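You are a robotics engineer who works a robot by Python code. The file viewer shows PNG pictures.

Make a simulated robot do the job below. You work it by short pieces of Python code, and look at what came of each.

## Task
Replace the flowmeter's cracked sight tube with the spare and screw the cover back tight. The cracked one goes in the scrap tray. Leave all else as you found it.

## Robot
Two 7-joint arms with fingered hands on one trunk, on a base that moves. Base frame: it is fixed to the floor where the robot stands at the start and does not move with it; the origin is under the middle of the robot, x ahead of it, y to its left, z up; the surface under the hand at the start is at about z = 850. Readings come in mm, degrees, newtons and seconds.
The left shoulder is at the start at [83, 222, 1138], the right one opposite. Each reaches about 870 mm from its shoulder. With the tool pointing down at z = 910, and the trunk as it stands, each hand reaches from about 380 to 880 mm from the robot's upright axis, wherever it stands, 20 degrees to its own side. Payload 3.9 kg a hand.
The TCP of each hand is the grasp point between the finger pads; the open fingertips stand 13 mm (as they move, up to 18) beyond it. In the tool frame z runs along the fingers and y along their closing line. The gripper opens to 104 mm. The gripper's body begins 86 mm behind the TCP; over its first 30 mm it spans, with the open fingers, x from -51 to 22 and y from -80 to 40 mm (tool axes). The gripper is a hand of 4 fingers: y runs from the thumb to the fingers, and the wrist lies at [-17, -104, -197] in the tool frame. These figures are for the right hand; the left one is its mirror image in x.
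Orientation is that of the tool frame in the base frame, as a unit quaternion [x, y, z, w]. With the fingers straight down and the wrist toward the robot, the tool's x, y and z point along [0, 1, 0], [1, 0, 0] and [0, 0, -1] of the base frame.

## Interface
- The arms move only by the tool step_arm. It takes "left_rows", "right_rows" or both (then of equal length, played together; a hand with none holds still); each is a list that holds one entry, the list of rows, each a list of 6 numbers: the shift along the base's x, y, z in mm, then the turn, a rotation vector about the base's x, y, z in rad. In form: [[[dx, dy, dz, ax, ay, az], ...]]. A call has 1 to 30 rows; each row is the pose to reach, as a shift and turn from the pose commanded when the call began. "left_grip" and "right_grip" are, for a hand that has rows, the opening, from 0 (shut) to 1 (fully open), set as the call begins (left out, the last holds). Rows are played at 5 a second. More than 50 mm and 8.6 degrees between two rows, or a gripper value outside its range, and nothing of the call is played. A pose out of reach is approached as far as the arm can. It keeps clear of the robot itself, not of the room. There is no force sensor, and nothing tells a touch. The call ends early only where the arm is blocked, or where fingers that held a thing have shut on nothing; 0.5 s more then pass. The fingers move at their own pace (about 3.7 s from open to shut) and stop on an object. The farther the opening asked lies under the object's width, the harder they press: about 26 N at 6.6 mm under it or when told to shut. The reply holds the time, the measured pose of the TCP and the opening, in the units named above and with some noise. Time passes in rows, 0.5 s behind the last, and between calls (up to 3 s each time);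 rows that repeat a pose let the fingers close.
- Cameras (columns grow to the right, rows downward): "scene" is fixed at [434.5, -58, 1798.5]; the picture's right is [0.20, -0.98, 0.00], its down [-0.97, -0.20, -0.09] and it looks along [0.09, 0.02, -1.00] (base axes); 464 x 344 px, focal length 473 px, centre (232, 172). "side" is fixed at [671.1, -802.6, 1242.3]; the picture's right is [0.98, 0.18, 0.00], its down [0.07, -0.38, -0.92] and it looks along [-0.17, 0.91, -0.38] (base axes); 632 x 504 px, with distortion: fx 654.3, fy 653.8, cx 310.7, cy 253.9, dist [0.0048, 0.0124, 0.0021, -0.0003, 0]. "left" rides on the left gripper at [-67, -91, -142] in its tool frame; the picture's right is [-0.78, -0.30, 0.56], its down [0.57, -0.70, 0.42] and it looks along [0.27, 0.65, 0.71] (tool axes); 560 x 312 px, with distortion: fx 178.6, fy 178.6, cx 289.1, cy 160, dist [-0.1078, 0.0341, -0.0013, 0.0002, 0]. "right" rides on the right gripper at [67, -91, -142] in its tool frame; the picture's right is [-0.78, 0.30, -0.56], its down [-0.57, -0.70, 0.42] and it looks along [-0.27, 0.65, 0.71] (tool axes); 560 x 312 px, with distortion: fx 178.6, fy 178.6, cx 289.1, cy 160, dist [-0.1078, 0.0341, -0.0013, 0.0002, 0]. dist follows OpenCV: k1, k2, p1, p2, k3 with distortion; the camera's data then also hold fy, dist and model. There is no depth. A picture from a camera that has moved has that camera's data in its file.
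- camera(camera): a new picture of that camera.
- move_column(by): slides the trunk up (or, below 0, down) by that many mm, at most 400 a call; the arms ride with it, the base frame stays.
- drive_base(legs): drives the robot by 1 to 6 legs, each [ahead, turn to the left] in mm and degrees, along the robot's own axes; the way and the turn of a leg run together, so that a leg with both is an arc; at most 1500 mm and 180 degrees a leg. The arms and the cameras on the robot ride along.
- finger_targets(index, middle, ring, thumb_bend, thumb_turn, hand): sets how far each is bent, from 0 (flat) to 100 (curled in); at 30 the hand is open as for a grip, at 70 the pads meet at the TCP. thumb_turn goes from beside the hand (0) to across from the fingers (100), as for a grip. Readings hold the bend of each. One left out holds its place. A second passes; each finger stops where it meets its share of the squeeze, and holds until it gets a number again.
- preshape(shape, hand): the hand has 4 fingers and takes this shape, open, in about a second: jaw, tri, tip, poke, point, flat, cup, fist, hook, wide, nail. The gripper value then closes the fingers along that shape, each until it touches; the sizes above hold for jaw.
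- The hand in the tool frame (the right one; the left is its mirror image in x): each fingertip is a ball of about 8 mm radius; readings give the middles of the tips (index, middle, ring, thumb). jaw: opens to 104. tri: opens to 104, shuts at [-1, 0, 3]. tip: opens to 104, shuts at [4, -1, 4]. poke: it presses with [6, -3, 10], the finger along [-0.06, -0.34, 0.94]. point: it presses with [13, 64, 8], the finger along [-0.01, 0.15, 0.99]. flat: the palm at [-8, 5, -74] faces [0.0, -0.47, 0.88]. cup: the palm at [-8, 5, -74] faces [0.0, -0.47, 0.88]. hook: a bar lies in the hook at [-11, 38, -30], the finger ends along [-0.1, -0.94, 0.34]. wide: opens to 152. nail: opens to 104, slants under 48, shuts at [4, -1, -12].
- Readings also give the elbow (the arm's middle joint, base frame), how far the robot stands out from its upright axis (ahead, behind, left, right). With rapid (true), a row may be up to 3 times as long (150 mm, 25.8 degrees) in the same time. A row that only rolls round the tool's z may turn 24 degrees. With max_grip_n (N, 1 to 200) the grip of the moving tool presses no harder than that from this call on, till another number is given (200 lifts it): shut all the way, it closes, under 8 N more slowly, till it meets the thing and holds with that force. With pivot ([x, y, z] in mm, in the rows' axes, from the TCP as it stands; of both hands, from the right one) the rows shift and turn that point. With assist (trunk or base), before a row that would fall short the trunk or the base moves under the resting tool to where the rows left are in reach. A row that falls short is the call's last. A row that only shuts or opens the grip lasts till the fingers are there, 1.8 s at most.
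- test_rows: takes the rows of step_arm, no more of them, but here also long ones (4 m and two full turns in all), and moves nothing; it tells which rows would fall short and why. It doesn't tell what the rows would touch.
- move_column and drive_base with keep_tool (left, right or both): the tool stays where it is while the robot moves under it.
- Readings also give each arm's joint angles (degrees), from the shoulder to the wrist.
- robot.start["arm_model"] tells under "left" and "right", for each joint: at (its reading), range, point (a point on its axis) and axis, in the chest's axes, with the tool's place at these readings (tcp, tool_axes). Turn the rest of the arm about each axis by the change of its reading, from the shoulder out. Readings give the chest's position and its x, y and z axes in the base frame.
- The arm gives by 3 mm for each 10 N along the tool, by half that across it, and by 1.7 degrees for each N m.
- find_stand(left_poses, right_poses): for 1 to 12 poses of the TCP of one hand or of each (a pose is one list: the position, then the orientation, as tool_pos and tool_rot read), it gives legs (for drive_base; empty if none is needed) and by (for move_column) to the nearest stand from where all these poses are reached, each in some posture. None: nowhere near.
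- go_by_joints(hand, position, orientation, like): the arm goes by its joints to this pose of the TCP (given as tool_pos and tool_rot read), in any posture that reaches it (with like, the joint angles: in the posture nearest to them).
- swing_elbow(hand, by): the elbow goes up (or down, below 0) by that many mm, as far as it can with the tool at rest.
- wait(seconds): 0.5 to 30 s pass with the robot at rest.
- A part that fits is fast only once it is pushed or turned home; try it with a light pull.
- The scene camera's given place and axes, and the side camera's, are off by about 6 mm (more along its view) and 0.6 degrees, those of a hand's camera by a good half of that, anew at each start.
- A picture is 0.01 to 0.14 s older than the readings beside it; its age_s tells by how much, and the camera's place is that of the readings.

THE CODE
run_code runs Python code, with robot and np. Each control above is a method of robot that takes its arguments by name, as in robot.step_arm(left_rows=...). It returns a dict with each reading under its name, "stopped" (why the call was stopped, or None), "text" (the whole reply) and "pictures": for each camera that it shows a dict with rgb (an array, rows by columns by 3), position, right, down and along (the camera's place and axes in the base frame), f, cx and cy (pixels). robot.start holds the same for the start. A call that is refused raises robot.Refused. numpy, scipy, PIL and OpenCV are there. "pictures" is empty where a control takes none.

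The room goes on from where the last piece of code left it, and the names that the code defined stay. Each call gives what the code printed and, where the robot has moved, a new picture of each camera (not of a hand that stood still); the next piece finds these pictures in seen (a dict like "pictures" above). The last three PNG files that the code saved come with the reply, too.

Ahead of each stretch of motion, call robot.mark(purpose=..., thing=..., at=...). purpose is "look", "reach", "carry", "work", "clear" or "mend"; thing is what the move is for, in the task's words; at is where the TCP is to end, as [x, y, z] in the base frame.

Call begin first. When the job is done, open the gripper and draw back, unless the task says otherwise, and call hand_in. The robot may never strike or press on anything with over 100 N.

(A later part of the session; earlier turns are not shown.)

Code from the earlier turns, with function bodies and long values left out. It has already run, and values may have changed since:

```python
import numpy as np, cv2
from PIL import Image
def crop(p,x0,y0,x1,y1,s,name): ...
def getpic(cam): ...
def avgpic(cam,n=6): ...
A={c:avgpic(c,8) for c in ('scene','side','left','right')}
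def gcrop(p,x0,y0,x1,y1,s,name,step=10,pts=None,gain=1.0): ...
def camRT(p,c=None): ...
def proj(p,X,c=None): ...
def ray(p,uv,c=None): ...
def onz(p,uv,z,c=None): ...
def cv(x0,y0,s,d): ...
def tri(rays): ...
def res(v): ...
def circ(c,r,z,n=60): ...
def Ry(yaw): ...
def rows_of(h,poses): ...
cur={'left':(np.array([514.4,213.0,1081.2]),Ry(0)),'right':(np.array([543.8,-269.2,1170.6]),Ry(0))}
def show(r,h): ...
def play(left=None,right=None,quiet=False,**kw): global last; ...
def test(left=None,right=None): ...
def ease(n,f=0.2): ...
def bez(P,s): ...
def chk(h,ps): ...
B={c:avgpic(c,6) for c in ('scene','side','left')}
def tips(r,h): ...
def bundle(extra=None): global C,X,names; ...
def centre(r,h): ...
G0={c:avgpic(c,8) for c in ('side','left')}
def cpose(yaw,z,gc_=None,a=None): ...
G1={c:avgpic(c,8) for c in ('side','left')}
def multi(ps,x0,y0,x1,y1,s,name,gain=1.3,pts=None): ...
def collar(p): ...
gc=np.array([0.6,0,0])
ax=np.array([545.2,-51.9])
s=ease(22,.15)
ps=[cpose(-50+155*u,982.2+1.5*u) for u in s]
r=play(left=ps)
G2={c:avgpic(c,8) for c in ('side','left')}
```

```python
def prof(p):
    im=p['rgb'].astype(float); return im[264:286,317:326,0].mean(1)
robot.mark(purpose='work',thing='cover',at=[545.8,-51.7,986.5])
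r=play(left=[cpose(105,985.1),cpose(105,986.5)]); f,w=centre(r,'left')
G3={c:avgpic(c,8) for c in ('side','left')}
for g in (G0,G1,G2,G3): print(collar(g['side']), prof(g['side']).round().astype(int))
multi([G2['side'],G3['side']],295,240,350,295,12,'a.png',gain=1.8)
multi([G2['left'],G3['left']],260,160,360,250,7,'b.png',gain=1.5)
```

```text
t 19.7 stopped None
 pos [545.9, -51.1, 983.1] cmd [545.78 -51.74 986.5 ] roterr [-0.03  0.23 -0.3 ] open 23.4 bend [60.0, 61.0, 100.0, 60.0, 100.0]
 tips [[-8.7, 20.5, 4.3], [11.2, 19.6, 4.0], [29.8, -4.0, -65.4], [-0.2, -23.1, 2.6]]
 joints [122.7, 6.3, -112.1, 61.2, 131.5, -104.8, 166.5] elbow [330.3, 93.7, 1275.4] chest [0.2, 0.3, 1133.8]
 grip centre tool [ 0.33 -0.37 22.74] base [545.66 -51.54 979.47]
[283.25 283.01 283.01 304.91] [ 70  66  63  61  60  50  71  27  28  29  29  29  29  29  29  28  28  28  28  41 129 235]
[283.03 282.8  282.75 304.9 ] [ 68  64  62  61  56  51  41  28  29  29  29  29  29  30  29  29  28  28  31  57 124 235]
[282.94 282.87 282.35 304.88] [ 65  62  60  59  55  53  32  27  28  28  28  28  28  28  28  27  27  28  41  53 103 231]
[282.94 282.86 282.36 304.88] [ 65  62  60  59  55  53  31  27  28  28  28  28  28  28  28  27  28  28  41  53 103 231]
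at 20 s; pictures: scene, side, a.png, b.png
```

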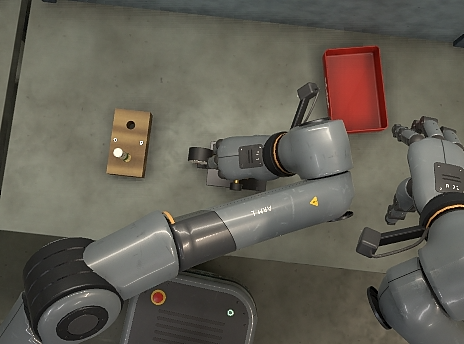

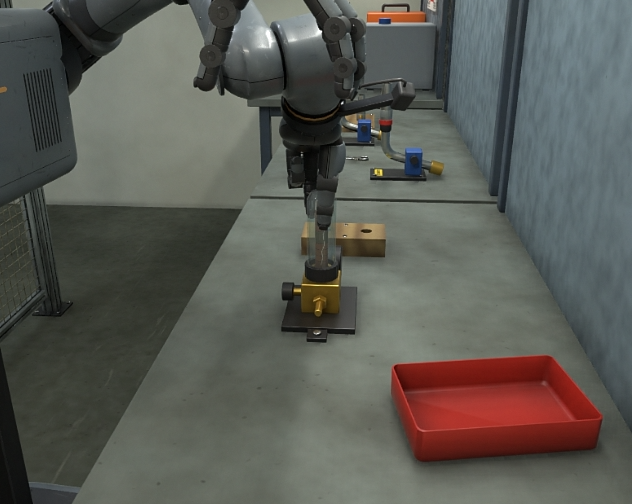

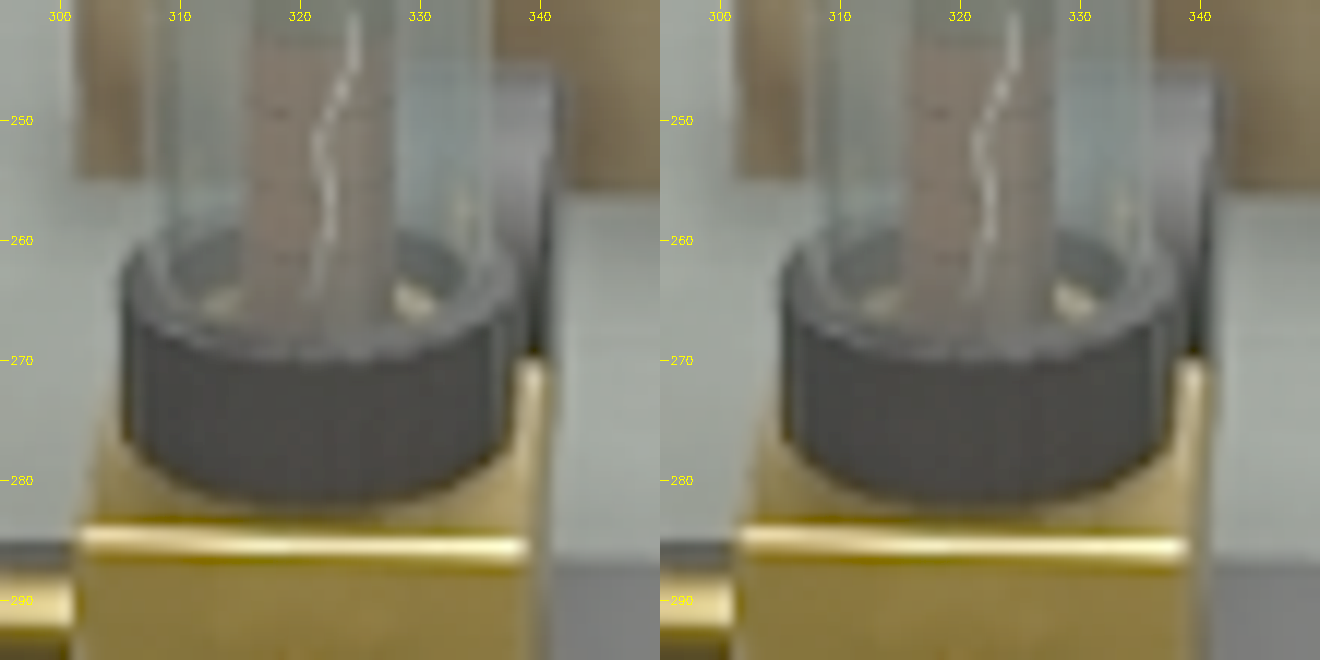

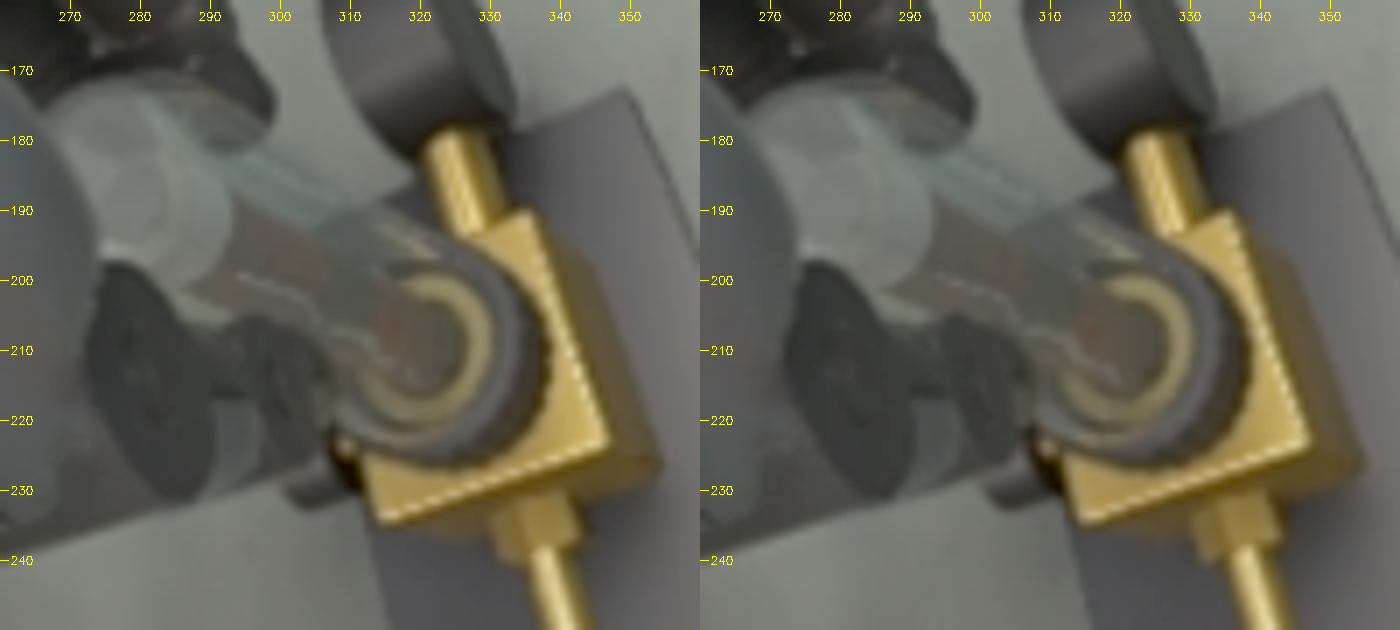

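```python
robot.mark(purpose='reach',thing='cover',at=[545.3,-51.5,982.5])
p0=np.array([545.3,-51.5,982.5])
ps=[(p0,Ry(105)),(p0,Ry(105))]+[(p0,Ry(105-275*u)) for u in ease(22,.2)]
chk('left',ps); t=test(left=ps)
if 'every row' in t['text']:
    r=play(left=ps,left_grip=0.54)
    if not r['stopped']:
        r=play(left=[cur['left']],left_grip=0.0); f,w=centre(r,'left')
        G4={c:avgpic(c,8) for c in ('side','left')}
        print(collar(G4['side']), prof(G4['side']).round().astype(int))
        multi([G0['left'],G4['left']],260,160,360,250,7,'b.png',gain=1.5)
```

```text
24 rows; max step 4.036069345191703 15.592783505154701
left hand would fall short: row 16, 17, 18, 19, 20, 21, 22, 23, 24 (row 16: the arm would meet the robot's body; short by 0.0 mm and 167.0 degrees; another posture of the arm reaches the last pose; with assist the robot looks for a place from which the rows are in reach)
left fingertips at the last pose, as now bent (base frame): [[524.0, -46.0, 978.0], [527.0, -66.0, 978.0], [554.0, -80.0, 1047.0], [568.0, -47.0, 979.0]]
at 20 s; pictures: scene, side
```

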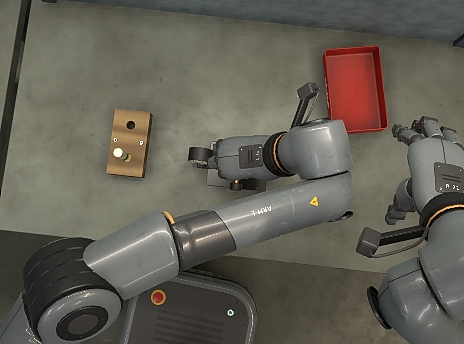

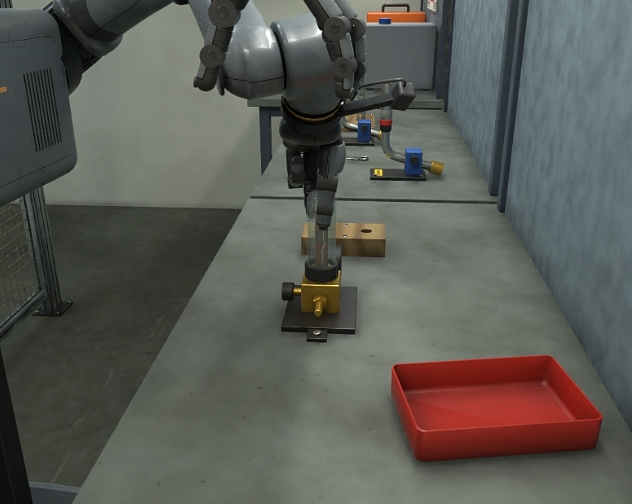

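```python
def rows_of(h,poses):
    p0,r0=cur[h]; out=[]; prev=np.zeros(3)
    for p,r in poses:
        v=(r*r0.inv()).as_rotvec(); n=np.linalg.norm(v)
        if n>1e-6:
            v2=v*(n-2*np.pi)/n
            if np.linalg.norm(v2-prev)<np.linalg.norm(v-prev): v=v2
        prev=v; out.append([*map(float,np.array(p)-p0),*map(float,v)])
    return out
t=test(left=ps)
if 'every row' in t['text']:
    r=play(left=ps,left_grip=0.54)
    if not r['stopped']:
        r=play(left=[cur['left']],left_grip=0.0); f,w=centre(r,'left')
        G4={c:avgpic(c,8) for c in ('side','left')}
        print(collar(G4['side']), prof(G4['side']).round().astype(int))
        multi([G0['left'],G4['left']],260,160,360,250,7,'b.png',gain=1.5)
```

```text
every row is in reach
left fingertips at the last pose, as now bent (base frame): [[524.0, -46.0, 978.0], [527.0, -66.0, 978.0], [554.0, -80.0, 1047.0], [568.0, -47.0, 979.0]]
t 24.8 stopped None
 pos [544.8, -51.7, 982.0] cmd [545.3 -51.5 982.5] roterr [-0.07 -0.09  0.07] open 57.1 bend [48.0, 48.0, 95.0, 48.0, 100.0]
 tips [[-10.1, 36.3, 3.8], [11.5, 36.3, 4.2], [29.5, -7.0, -54.0], [0.3, -37.1, 3.4]]
 joints [97.1, 15.7, -72.9, 48.1, 129.3, -109.8, -110.8] elbow [374.5, 170.1, 1188.6] chest [-0.3, 0.2, 1134.1]
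t 26.7 stopped None
 pos [544.8, -51.9, 981.6] cmd [545.3 -51.5 982.5] roterr [0.07 0.09 0.14] open 25.5 bend [60.0, 61.0, 99.0, 60.0, 100.0]
 tips [[-9.3, 20.3, 4.3], [10.7, 19.7, 3.8], [29.7, -6.9, -60.0], [0.1, -24.1, 2.9]]
 joints [97.1, 15.5, -72.9, 47.7, 129.2, -109.9, -110.9] elbow [375.3, 167.7, 1188.1] chest [0.6, 0.1, 1134.7]
 grip centre tool [ 0.07 -0.91 23.19] base [545.7  -51.81 977.93]
[282.89 282.43 282.61 304.92] [ 66  63  61  59  54  54  33  28  29  29  29  29  28  29  28  28  28  29  42  53 104 234]
at 27 s; pictures: scene, left, side, b.png
```

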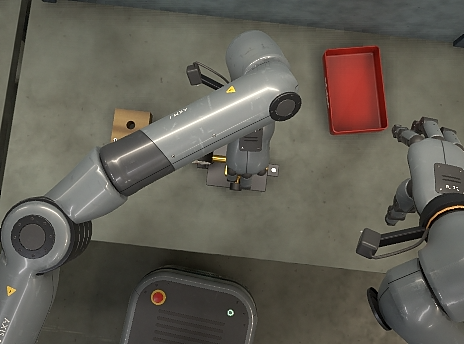

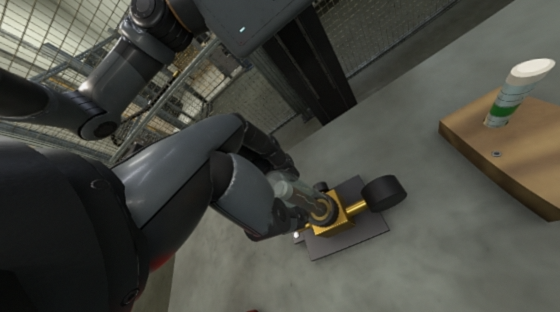

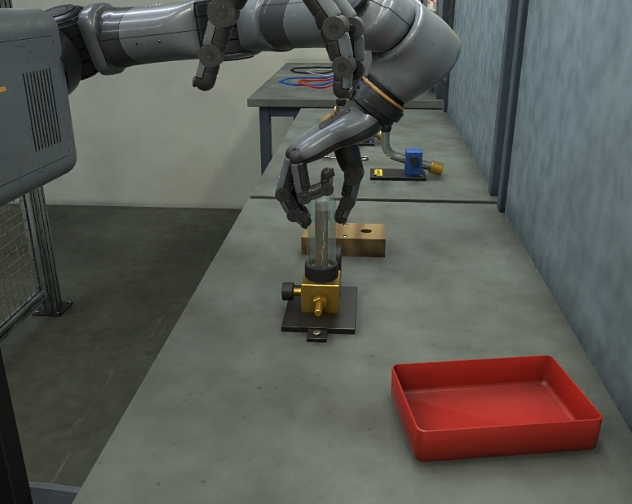

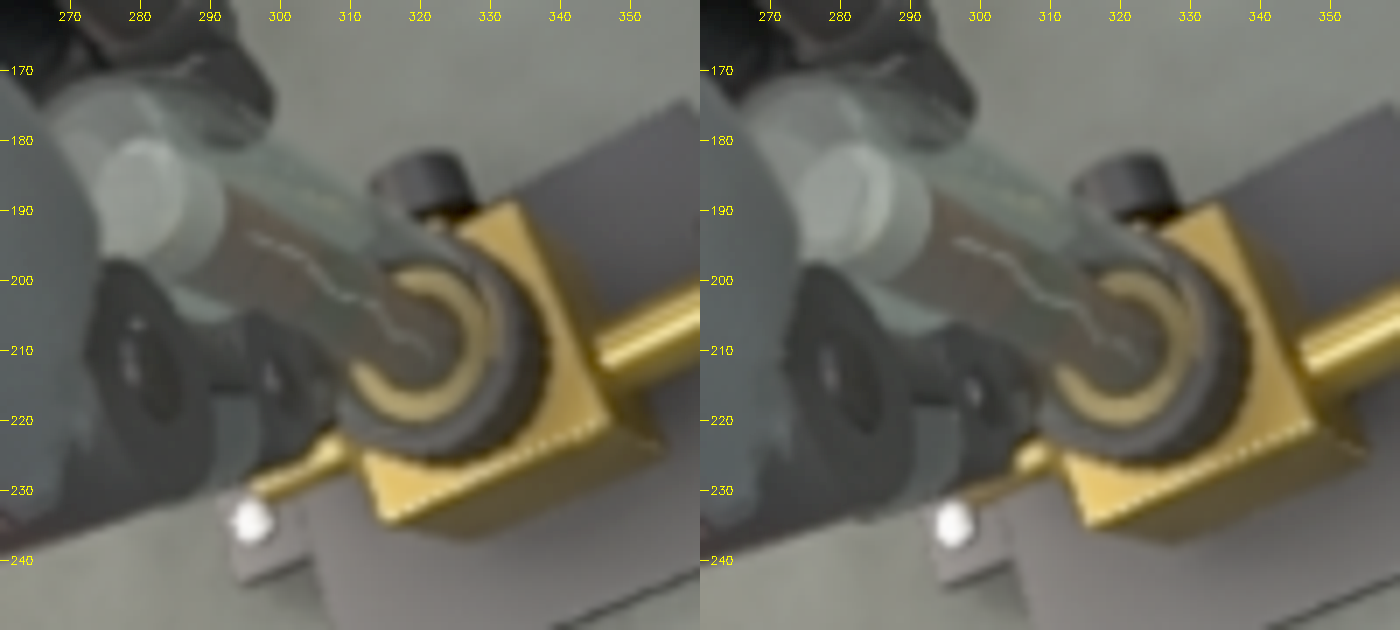

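```python
gc=np.array([0.3,-0.4,0]); ax=np.array([545.4,-51.8])
robot.mark(purpose='work',thing='cover',at=[545.4,-51.8,986])
s=ease(16,.15)
ps=[cpose(-170+115*u,982.5+0.7*u+2.3*min(1,3*u)) for u in s]; chk('left',ps)
r=play(left=ps); f,w=centre(r,'left')
G5={c:avgpic(c,8) for c in ('side','left')}
print(collar(G5['side']), prof(G5['side']).round().astype(int))
multi([G4['side'],G5['side']],295,240,350,295,12,'a.png',gain=1.8)
multi([G4['left'],G5['left']],260,160,360,250,7,'b.png',gain=1.5)
```

```text
16 rows; max step 0.5609162172762893 8.414634146341484
t 30.3 stopped None
 pos [546.0, -52.5, 983.2] cmd [545.38 -52.3  985.5 ] roterr [ 0.01  0.36 -0.09] open 23.6 bend [61.0, 61.0, 100.0, 60.0, 100.0]
 tips [[-9.3, 20.3, 4.3], [11.3, 19.5, 4.7], [30.4, -4.9, -65.3], [0.1, -24.1, 2.9]]
 joints [126.7, 47.8, -118.8, 113.2, 103.1, -20.7, 29.0] elbow [304.5, 290.1, 1341.4] chest [-1.0, -0.6, 1132.7]
 grip centre tool [ 0.19 -0.89 23.21] base [545.63 -51.66 979.24]
[282.86 282.38 282.55 304.91] [ 64  62  61  54  42  42  29  29  29  29  29  29  29  29  29  29  29  33  45  50 100 233]
at 30 s; pictures: scene, left, side, a.png, b.png
```

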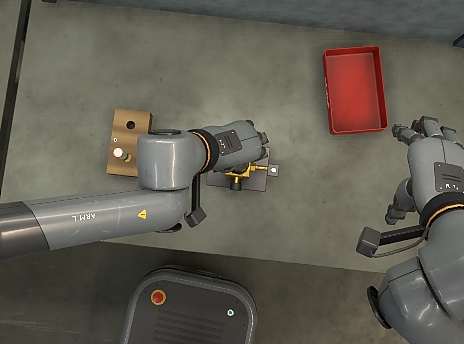

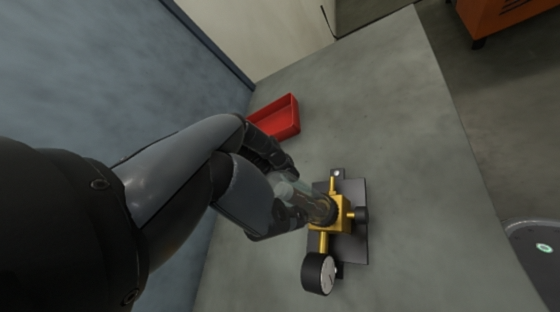

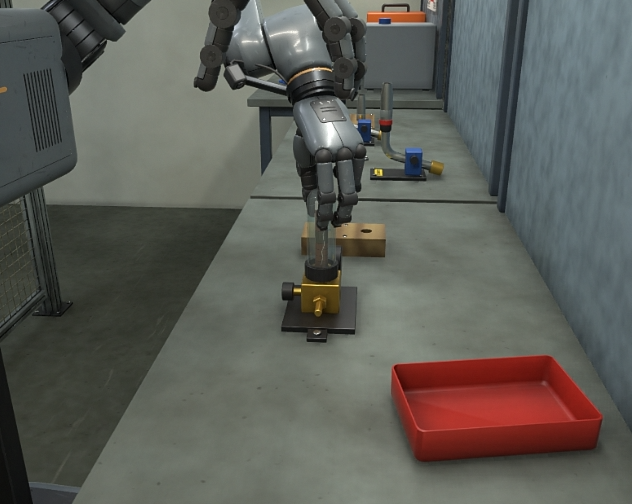

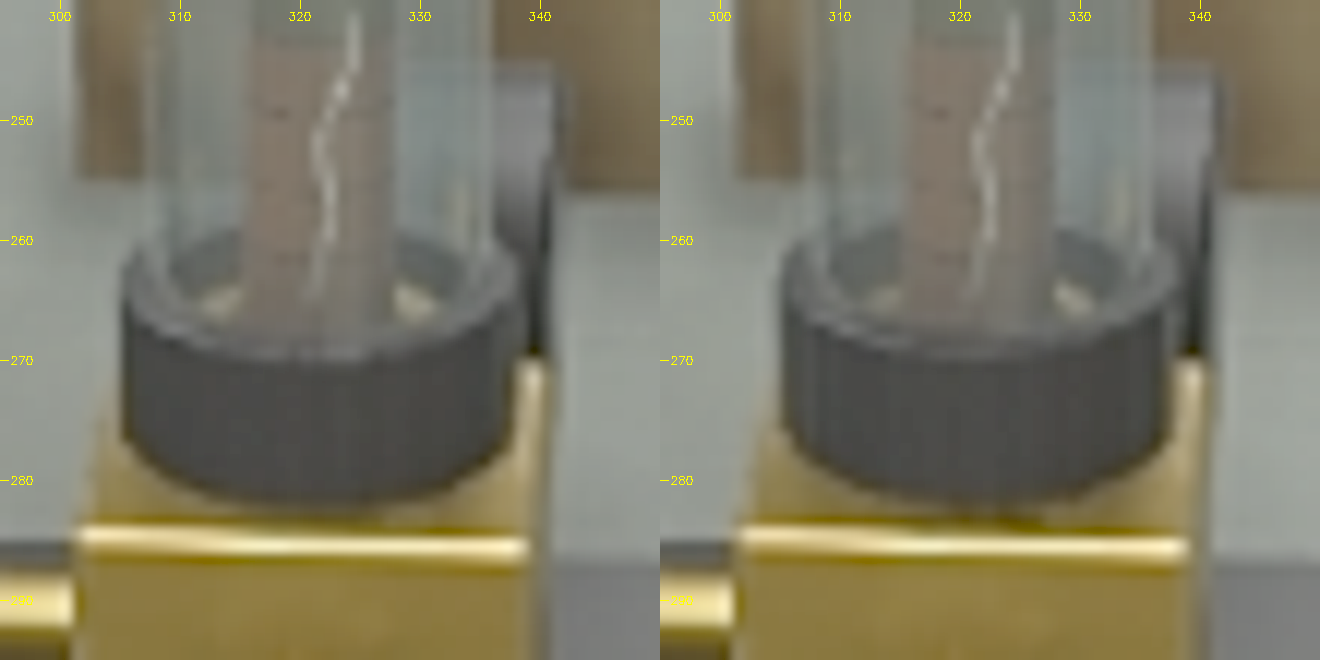

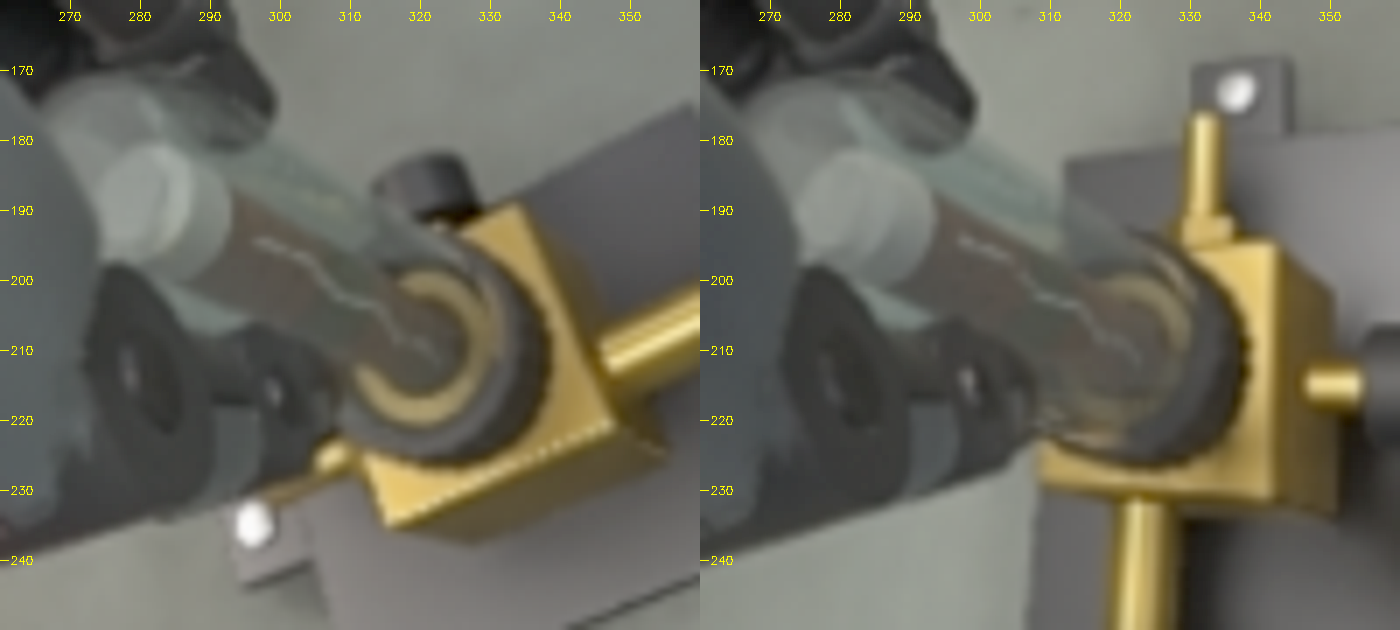

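```python
s=ease(12,.18)
ps=[cpose(-55+80*u,985.5+0.5*u) for u in s]; chk('left',ps)
r=play(left=ps); f,w=centre(r,'left')
G6={c:avgpic(c,8) for c in ('side','left')}
print(collar(G6['side']), prof(G6['side']).round().astype(int))
multi([G5['side'],G6['side']],295,240,350,295,12,'a.png',gain=1.8)
multi([G5['left'],G6['left']],260,160,360,250,7,'b.png',gain=1.5)
```

```text
12 rows; max step 0.08711439153849565 8.120300751879707
t 33.1 stopped None
 pos [544.9, -52.1, 982.5] cmd [545.89 -51.9  986.  ] roterr [ 0.04 -0.16  0.07] open 23.2 bend [61.0, 62.0, 100.0, 60.0, 100.0]
 tips [[-9.3, 20.3, 4.3], [11.3, 19.5, 4.7], [30.4, -4.9, -65.3], [-0.1, -23.7, 1.9]]
 joints [134.9, 28.5, -118.2, 109.2, 93.2, -62.5, 124.3] elbow [298.8, 188.1, 1360.6] chest [-1.4, -0.7, 1133.0]
 grip centre tool [ 0.2  -0.68 23.03] base [544.21 -52.2  978.86]
[282.48 281.61 282.23 304.94] [ 66  63  61  56  60  45  28  30  30  30  30  30  30  30  30  30  30  39  57  54 101 235]
at 33 s; pictures: scene, left, side, a.png, b.png
```

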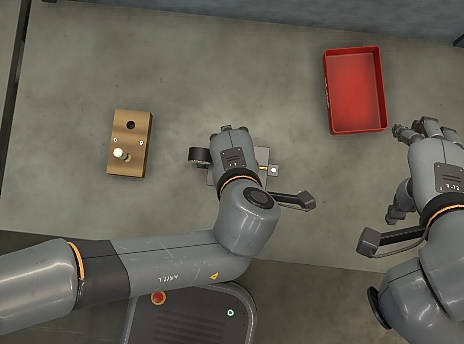

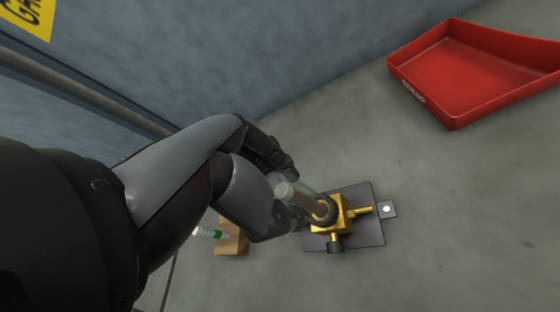

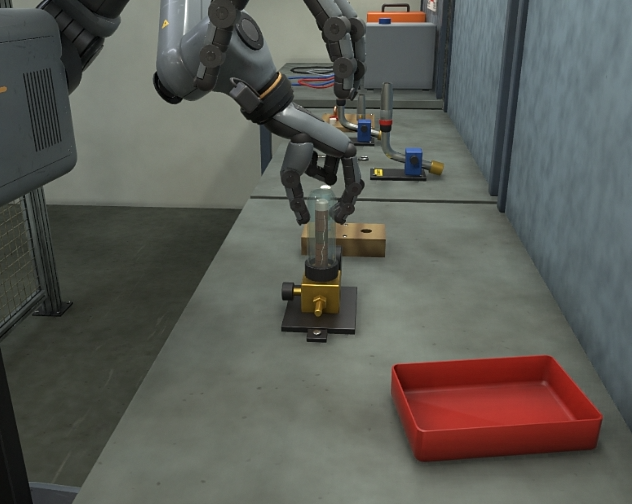

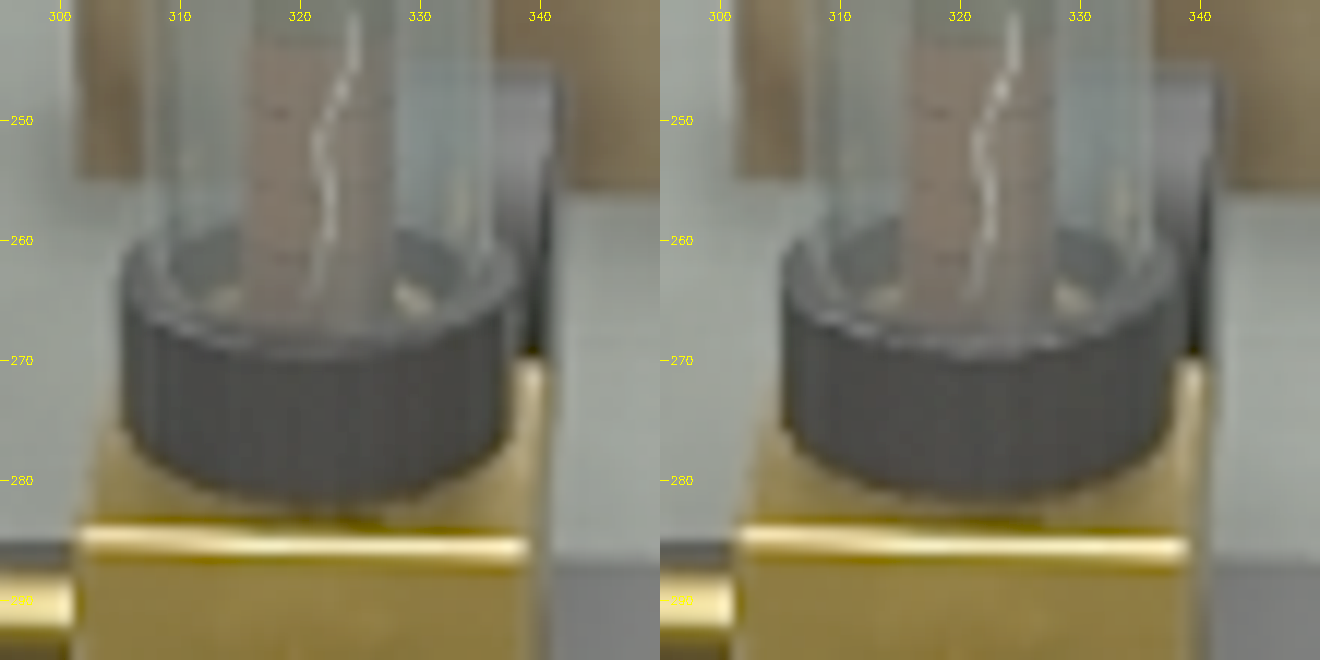

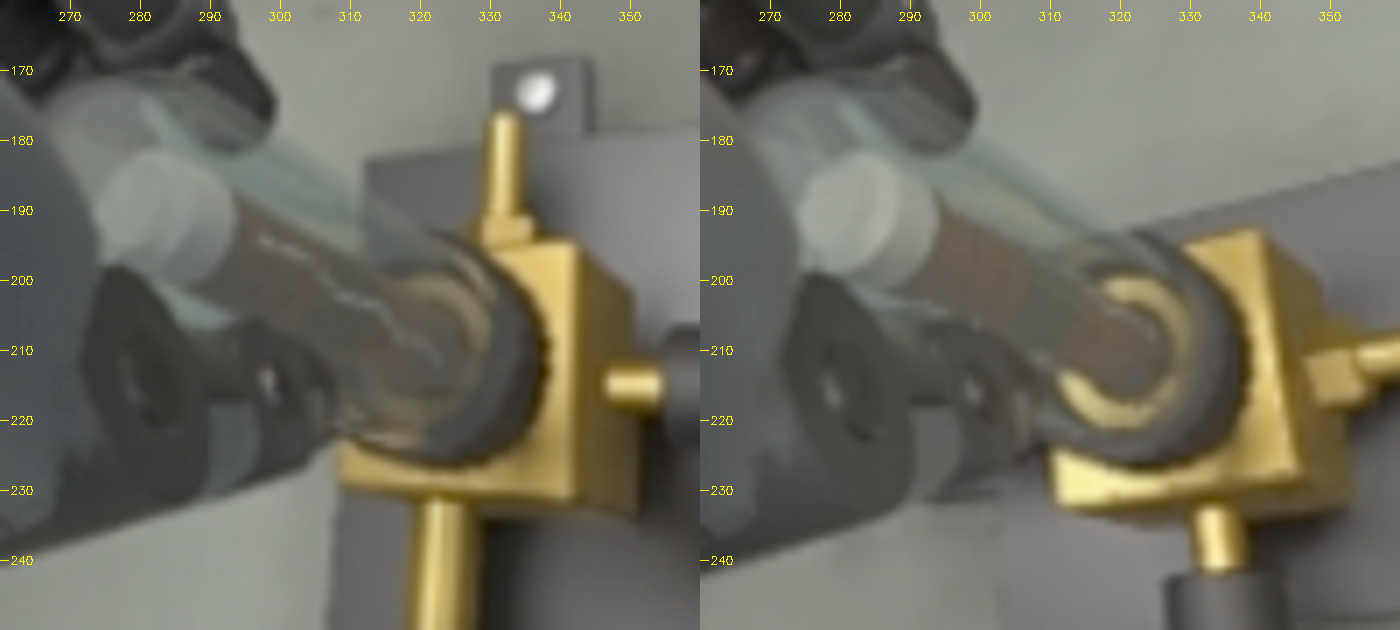

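```python
s=ease(13,.18)
ps=[cpose(25+85*u,986+0.3*u) for u in s]; chk('left',ps); t=test(left=ps)
if 'every row' in t['text']:
    r=play(left=ps); f,w=centre(r,'left')
    G7={c:avgpic(c,8) for c in ('side','left')}
    print(collar(G7['side']), prof(G7['side']).round().astype(int))
    multi([G6['side'],G7['side']],295,240,350,295,12,'a.png',gain=1.8)
    multi([G6['left'],G7['left']],260,160,360,250,7,'b.png',gain=1.5)
```

```text
13 rows; max step 0.07466195238834113 7.936951316839609
every row is in reach
left fingertips at the last pose, as now bent (base frame): [[547.0, -29.0, 982.0], [529.0, -37.0, 982.0], [519.0, -66.0, 1051.0], [554.0, -74.0, 984.0]]
t 36.1 stopped None
 pos [544.7, -50.6, 983.2] cmd [545.55 -51.32 986.3 ] roterr [ 0.13 -0.09 -0.08] open 23.7 bend [61.0, 61.0, 100.0, 60.0, 100.0]
 tips [[-9.3, 20.3, 4.3], [11.3, 19.5, 4.7], [30.4, -4.9, -65.3], [-0.1, -23.7, 1.9]]
 joints [121.5, 5.3, -111.7, 57.8, 133.1, -107.0, 170.2] elbow [331.4, 89.8, 1265.2] chest [1.0, 0.4, 1132.8]
 grip centre tool [ 0.2  -0.68 23.03] base [544.75 -51.29 979.57]
[283.   283.19 282.06 304.86] [ 64  61  60  50  53  27  27  27  27  27  27  28  28  28  27  28  29  38  49  46  93 228]
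at 36 s; pictures: scene, left, side, a.png, b.png
```

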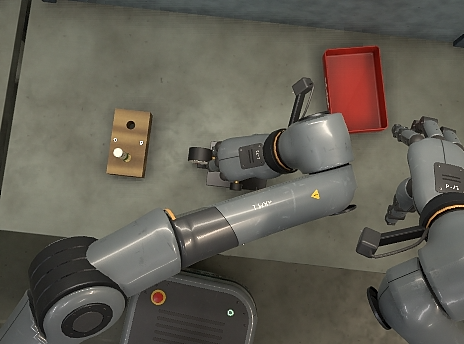

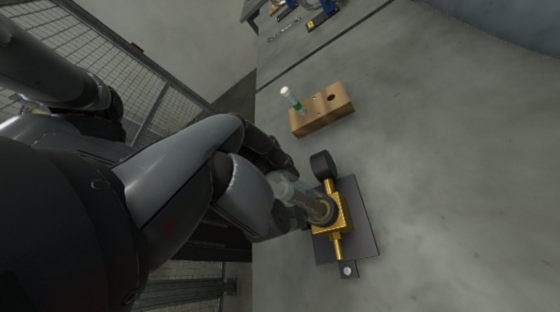

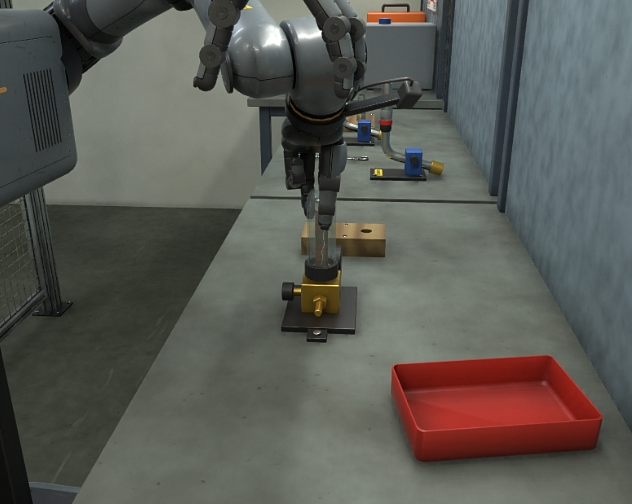

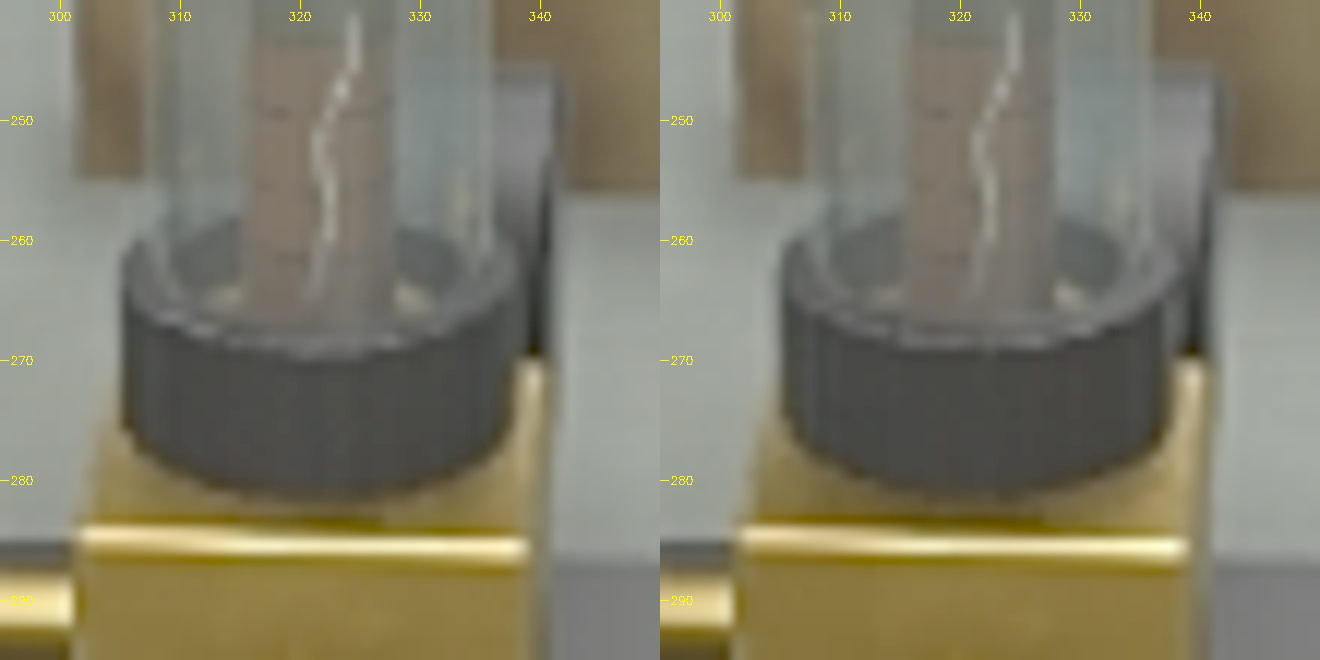

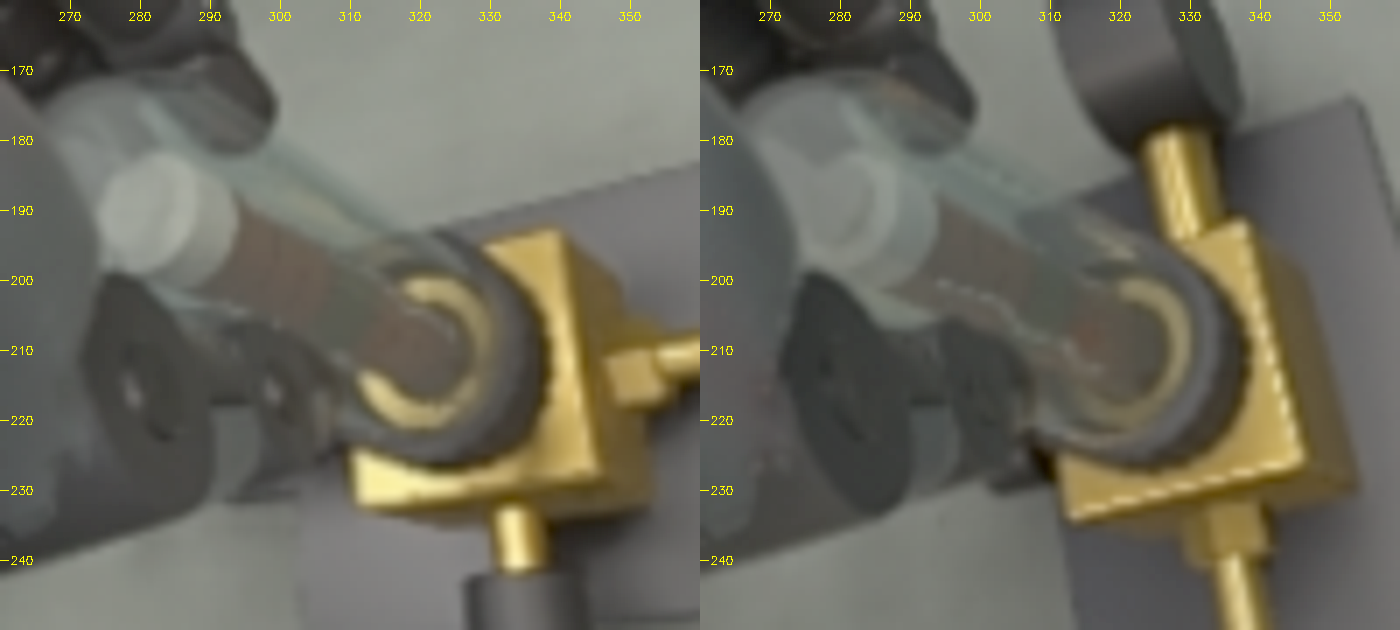

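```python
robot.mark(purpose='reach',thing='cover',at=[545.2,-51.5,984])
p0=np.array([545.2,-51.5,984.0])
ps=[(p0,Ry(110)),(p0,Ry(110))]+[(p0,Ry(110-280*u)) for u in ease(22,.2)]
t=test(left=ps)
if 'every row' in t['text']:
    r=play(left=ps,left_grip=0.54)
    if not r['stopped']:
        r=play(left=[cur['left']],left_grip=0.0); f,w=centre(r,'left')
        G8={c:avgpic(c,8) for c in ('side','left')}
        print(prof(G8['side']).round().astype(int))
        multi([G7['side'],G8['side']],295,240,350,295,12,'a.png',gain=1.8)
        multi([G4['left'],G8['left']],260,160,360,250,7,'b.png',gain=1.5)
```

```text
every row is in reach
left fingertips at the last pose, as now bent (base frame): [[524.0, -46.0, 980.0], [528.0, -66.0, 980.0], [555.0, -80.0, 1049.0], [569.0, -47.0, 982.0]]
t 41.4 stopped None
 pos [544.9, -52.5, 983.8] cmd [545.2 -51.5 984. ] roterr [ 0.06  0.25 -0.02] open 58.0 bend [49.0, 48.0, 95.0, 47.0, 100.0]
 tips [[-10.1, 35.1, 3.7], [11.0, 36.9, 4.3], [29.3, -6.6, -53.2], [0.3, -36.6, 3.0]]
 joints [96.7, 15.2, -71.5, 47.4, 128.2, -110.8, -110.6] elbow [374.2, 168.0, 1185.5] chest [-0.1, -0.6, 1133.1]
t 43.3 stopped None
 pos [544.5, -52.4, 983.6] cmd [545.2 -51.5 984. ] roterr [ 0.22  0.26 -0.02] open 26.1 bend [60.0, 61.0, 99.0, 60.0, 100.0]
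 tips [[-8.3, 19.8, 4.3], [11.4, 20.0, 3.9], [30.1, -7.1, -59.0], [0.9, -24.3, 3.0]]
 joints [96.7, 15.3, -71.6, 47.5, 128.2, -110.7, -110.5] elbow [374.2, 168.0, 1185.5] chest [-0.2, -0.3, 1133.0]
 grip centre tool [ 1.76 -1.11 23.21] base [545.88 -53.93 979.85]
[ 65  63  62  51  51  28  29  29  29  29  29  29  28  28  29  29  30  41  55  51  99 233]
at 43 s; pictures: scene, left, side, a.png, b.png
```

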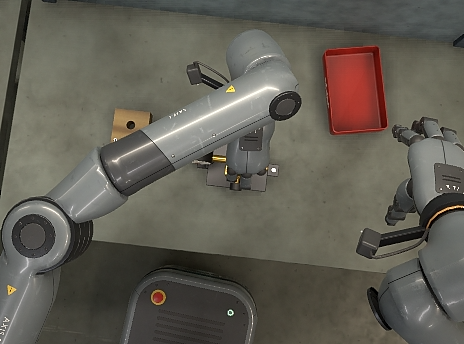

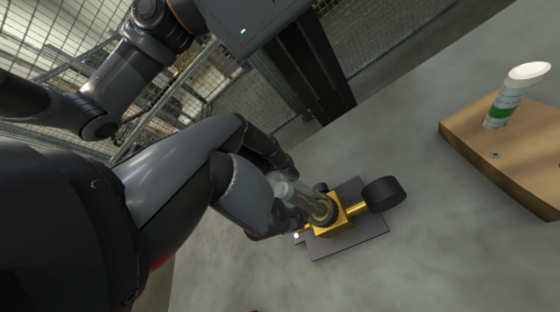

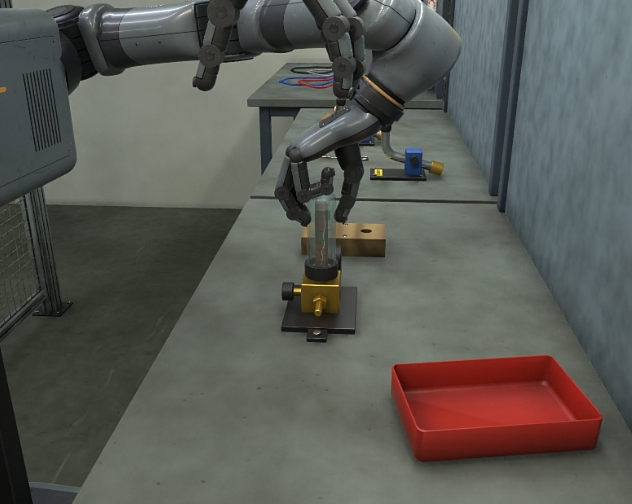

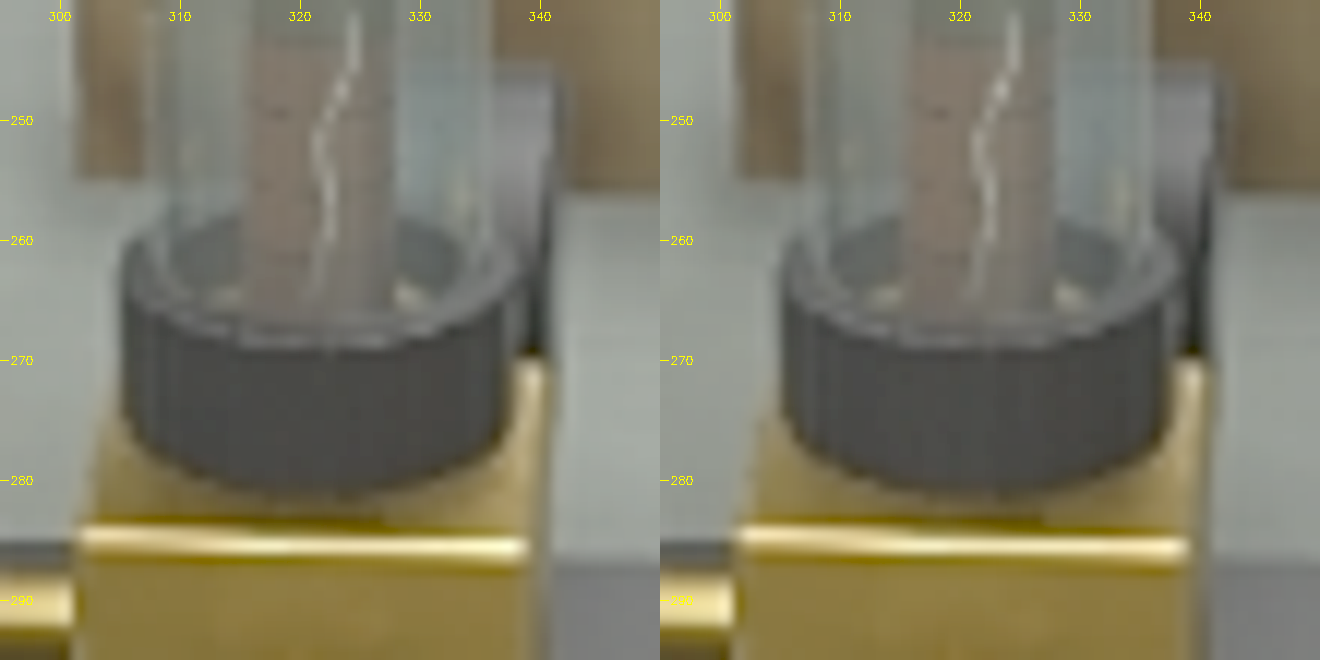

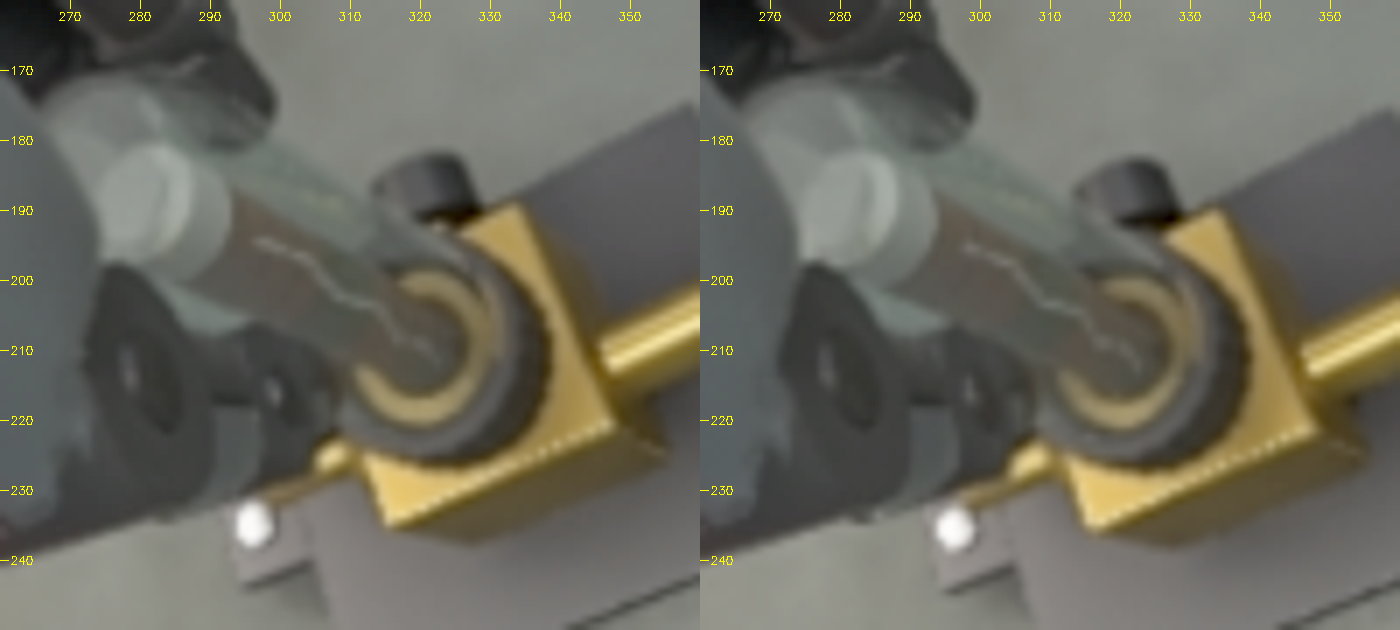

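```python
gc=np.array([0.6,-0.6,0]); ax=np.array([545.5,-51.9])
robot.mark(purpose='work',thing='cover',at=[545.4,-51.8,987])
s=ease(15,.15)
ps=[cpose(-170+100*u,984+0.55*u+2.2*min(1,3*u)) for u in s]; chk('left',ps)
r=play(left=ps); f,w=centre(r,'left')
G9={c:avgpic(c,8) for c in ('side','left')}
print(prof(G9['side']).round().astype(int))
multi([G8['side'],G9['side']],295,240,350,295,12,'a.png',gain=1.8)
multi([G8['left'],G9['left']],260,160,360,250,7,'b.png',gain=1.5)
```

```text
15 rows; max step 0.57142407214071 7.826086956521776
t 46.8 stopped None
 pos [545.0, -51.4, 985.0] cmd [545.14 -52.67 986.75] roterr [0.09 0.13 0.04] open 23.1 bend [60.0, 62.0, 100.0, 60.0, 100.0]
 tips [[-8.3, 19.8, 4.3], [11.6, 19.9, 3.1], [30.1, -4.0, -64.7], [0.1, -23.7, 3.0]]
 joints [113.3, 51.6, -102.6, 107.4, 116.2, -32.4, -2.2] elbow [326.4, 320.8, 1291.1] chest [0.1, 0.0, 1133.7]
 grip centre tool [ 1.75 -0.82 22.94] base [546.36 -50.02 981.53]
[ 62  61  56  51  51  27  29  29  29  29  28  28  28  28  28  29  32  56  58  54 100 231]
at 47 s; pictures: scene, left, side, a.png, b.png
```

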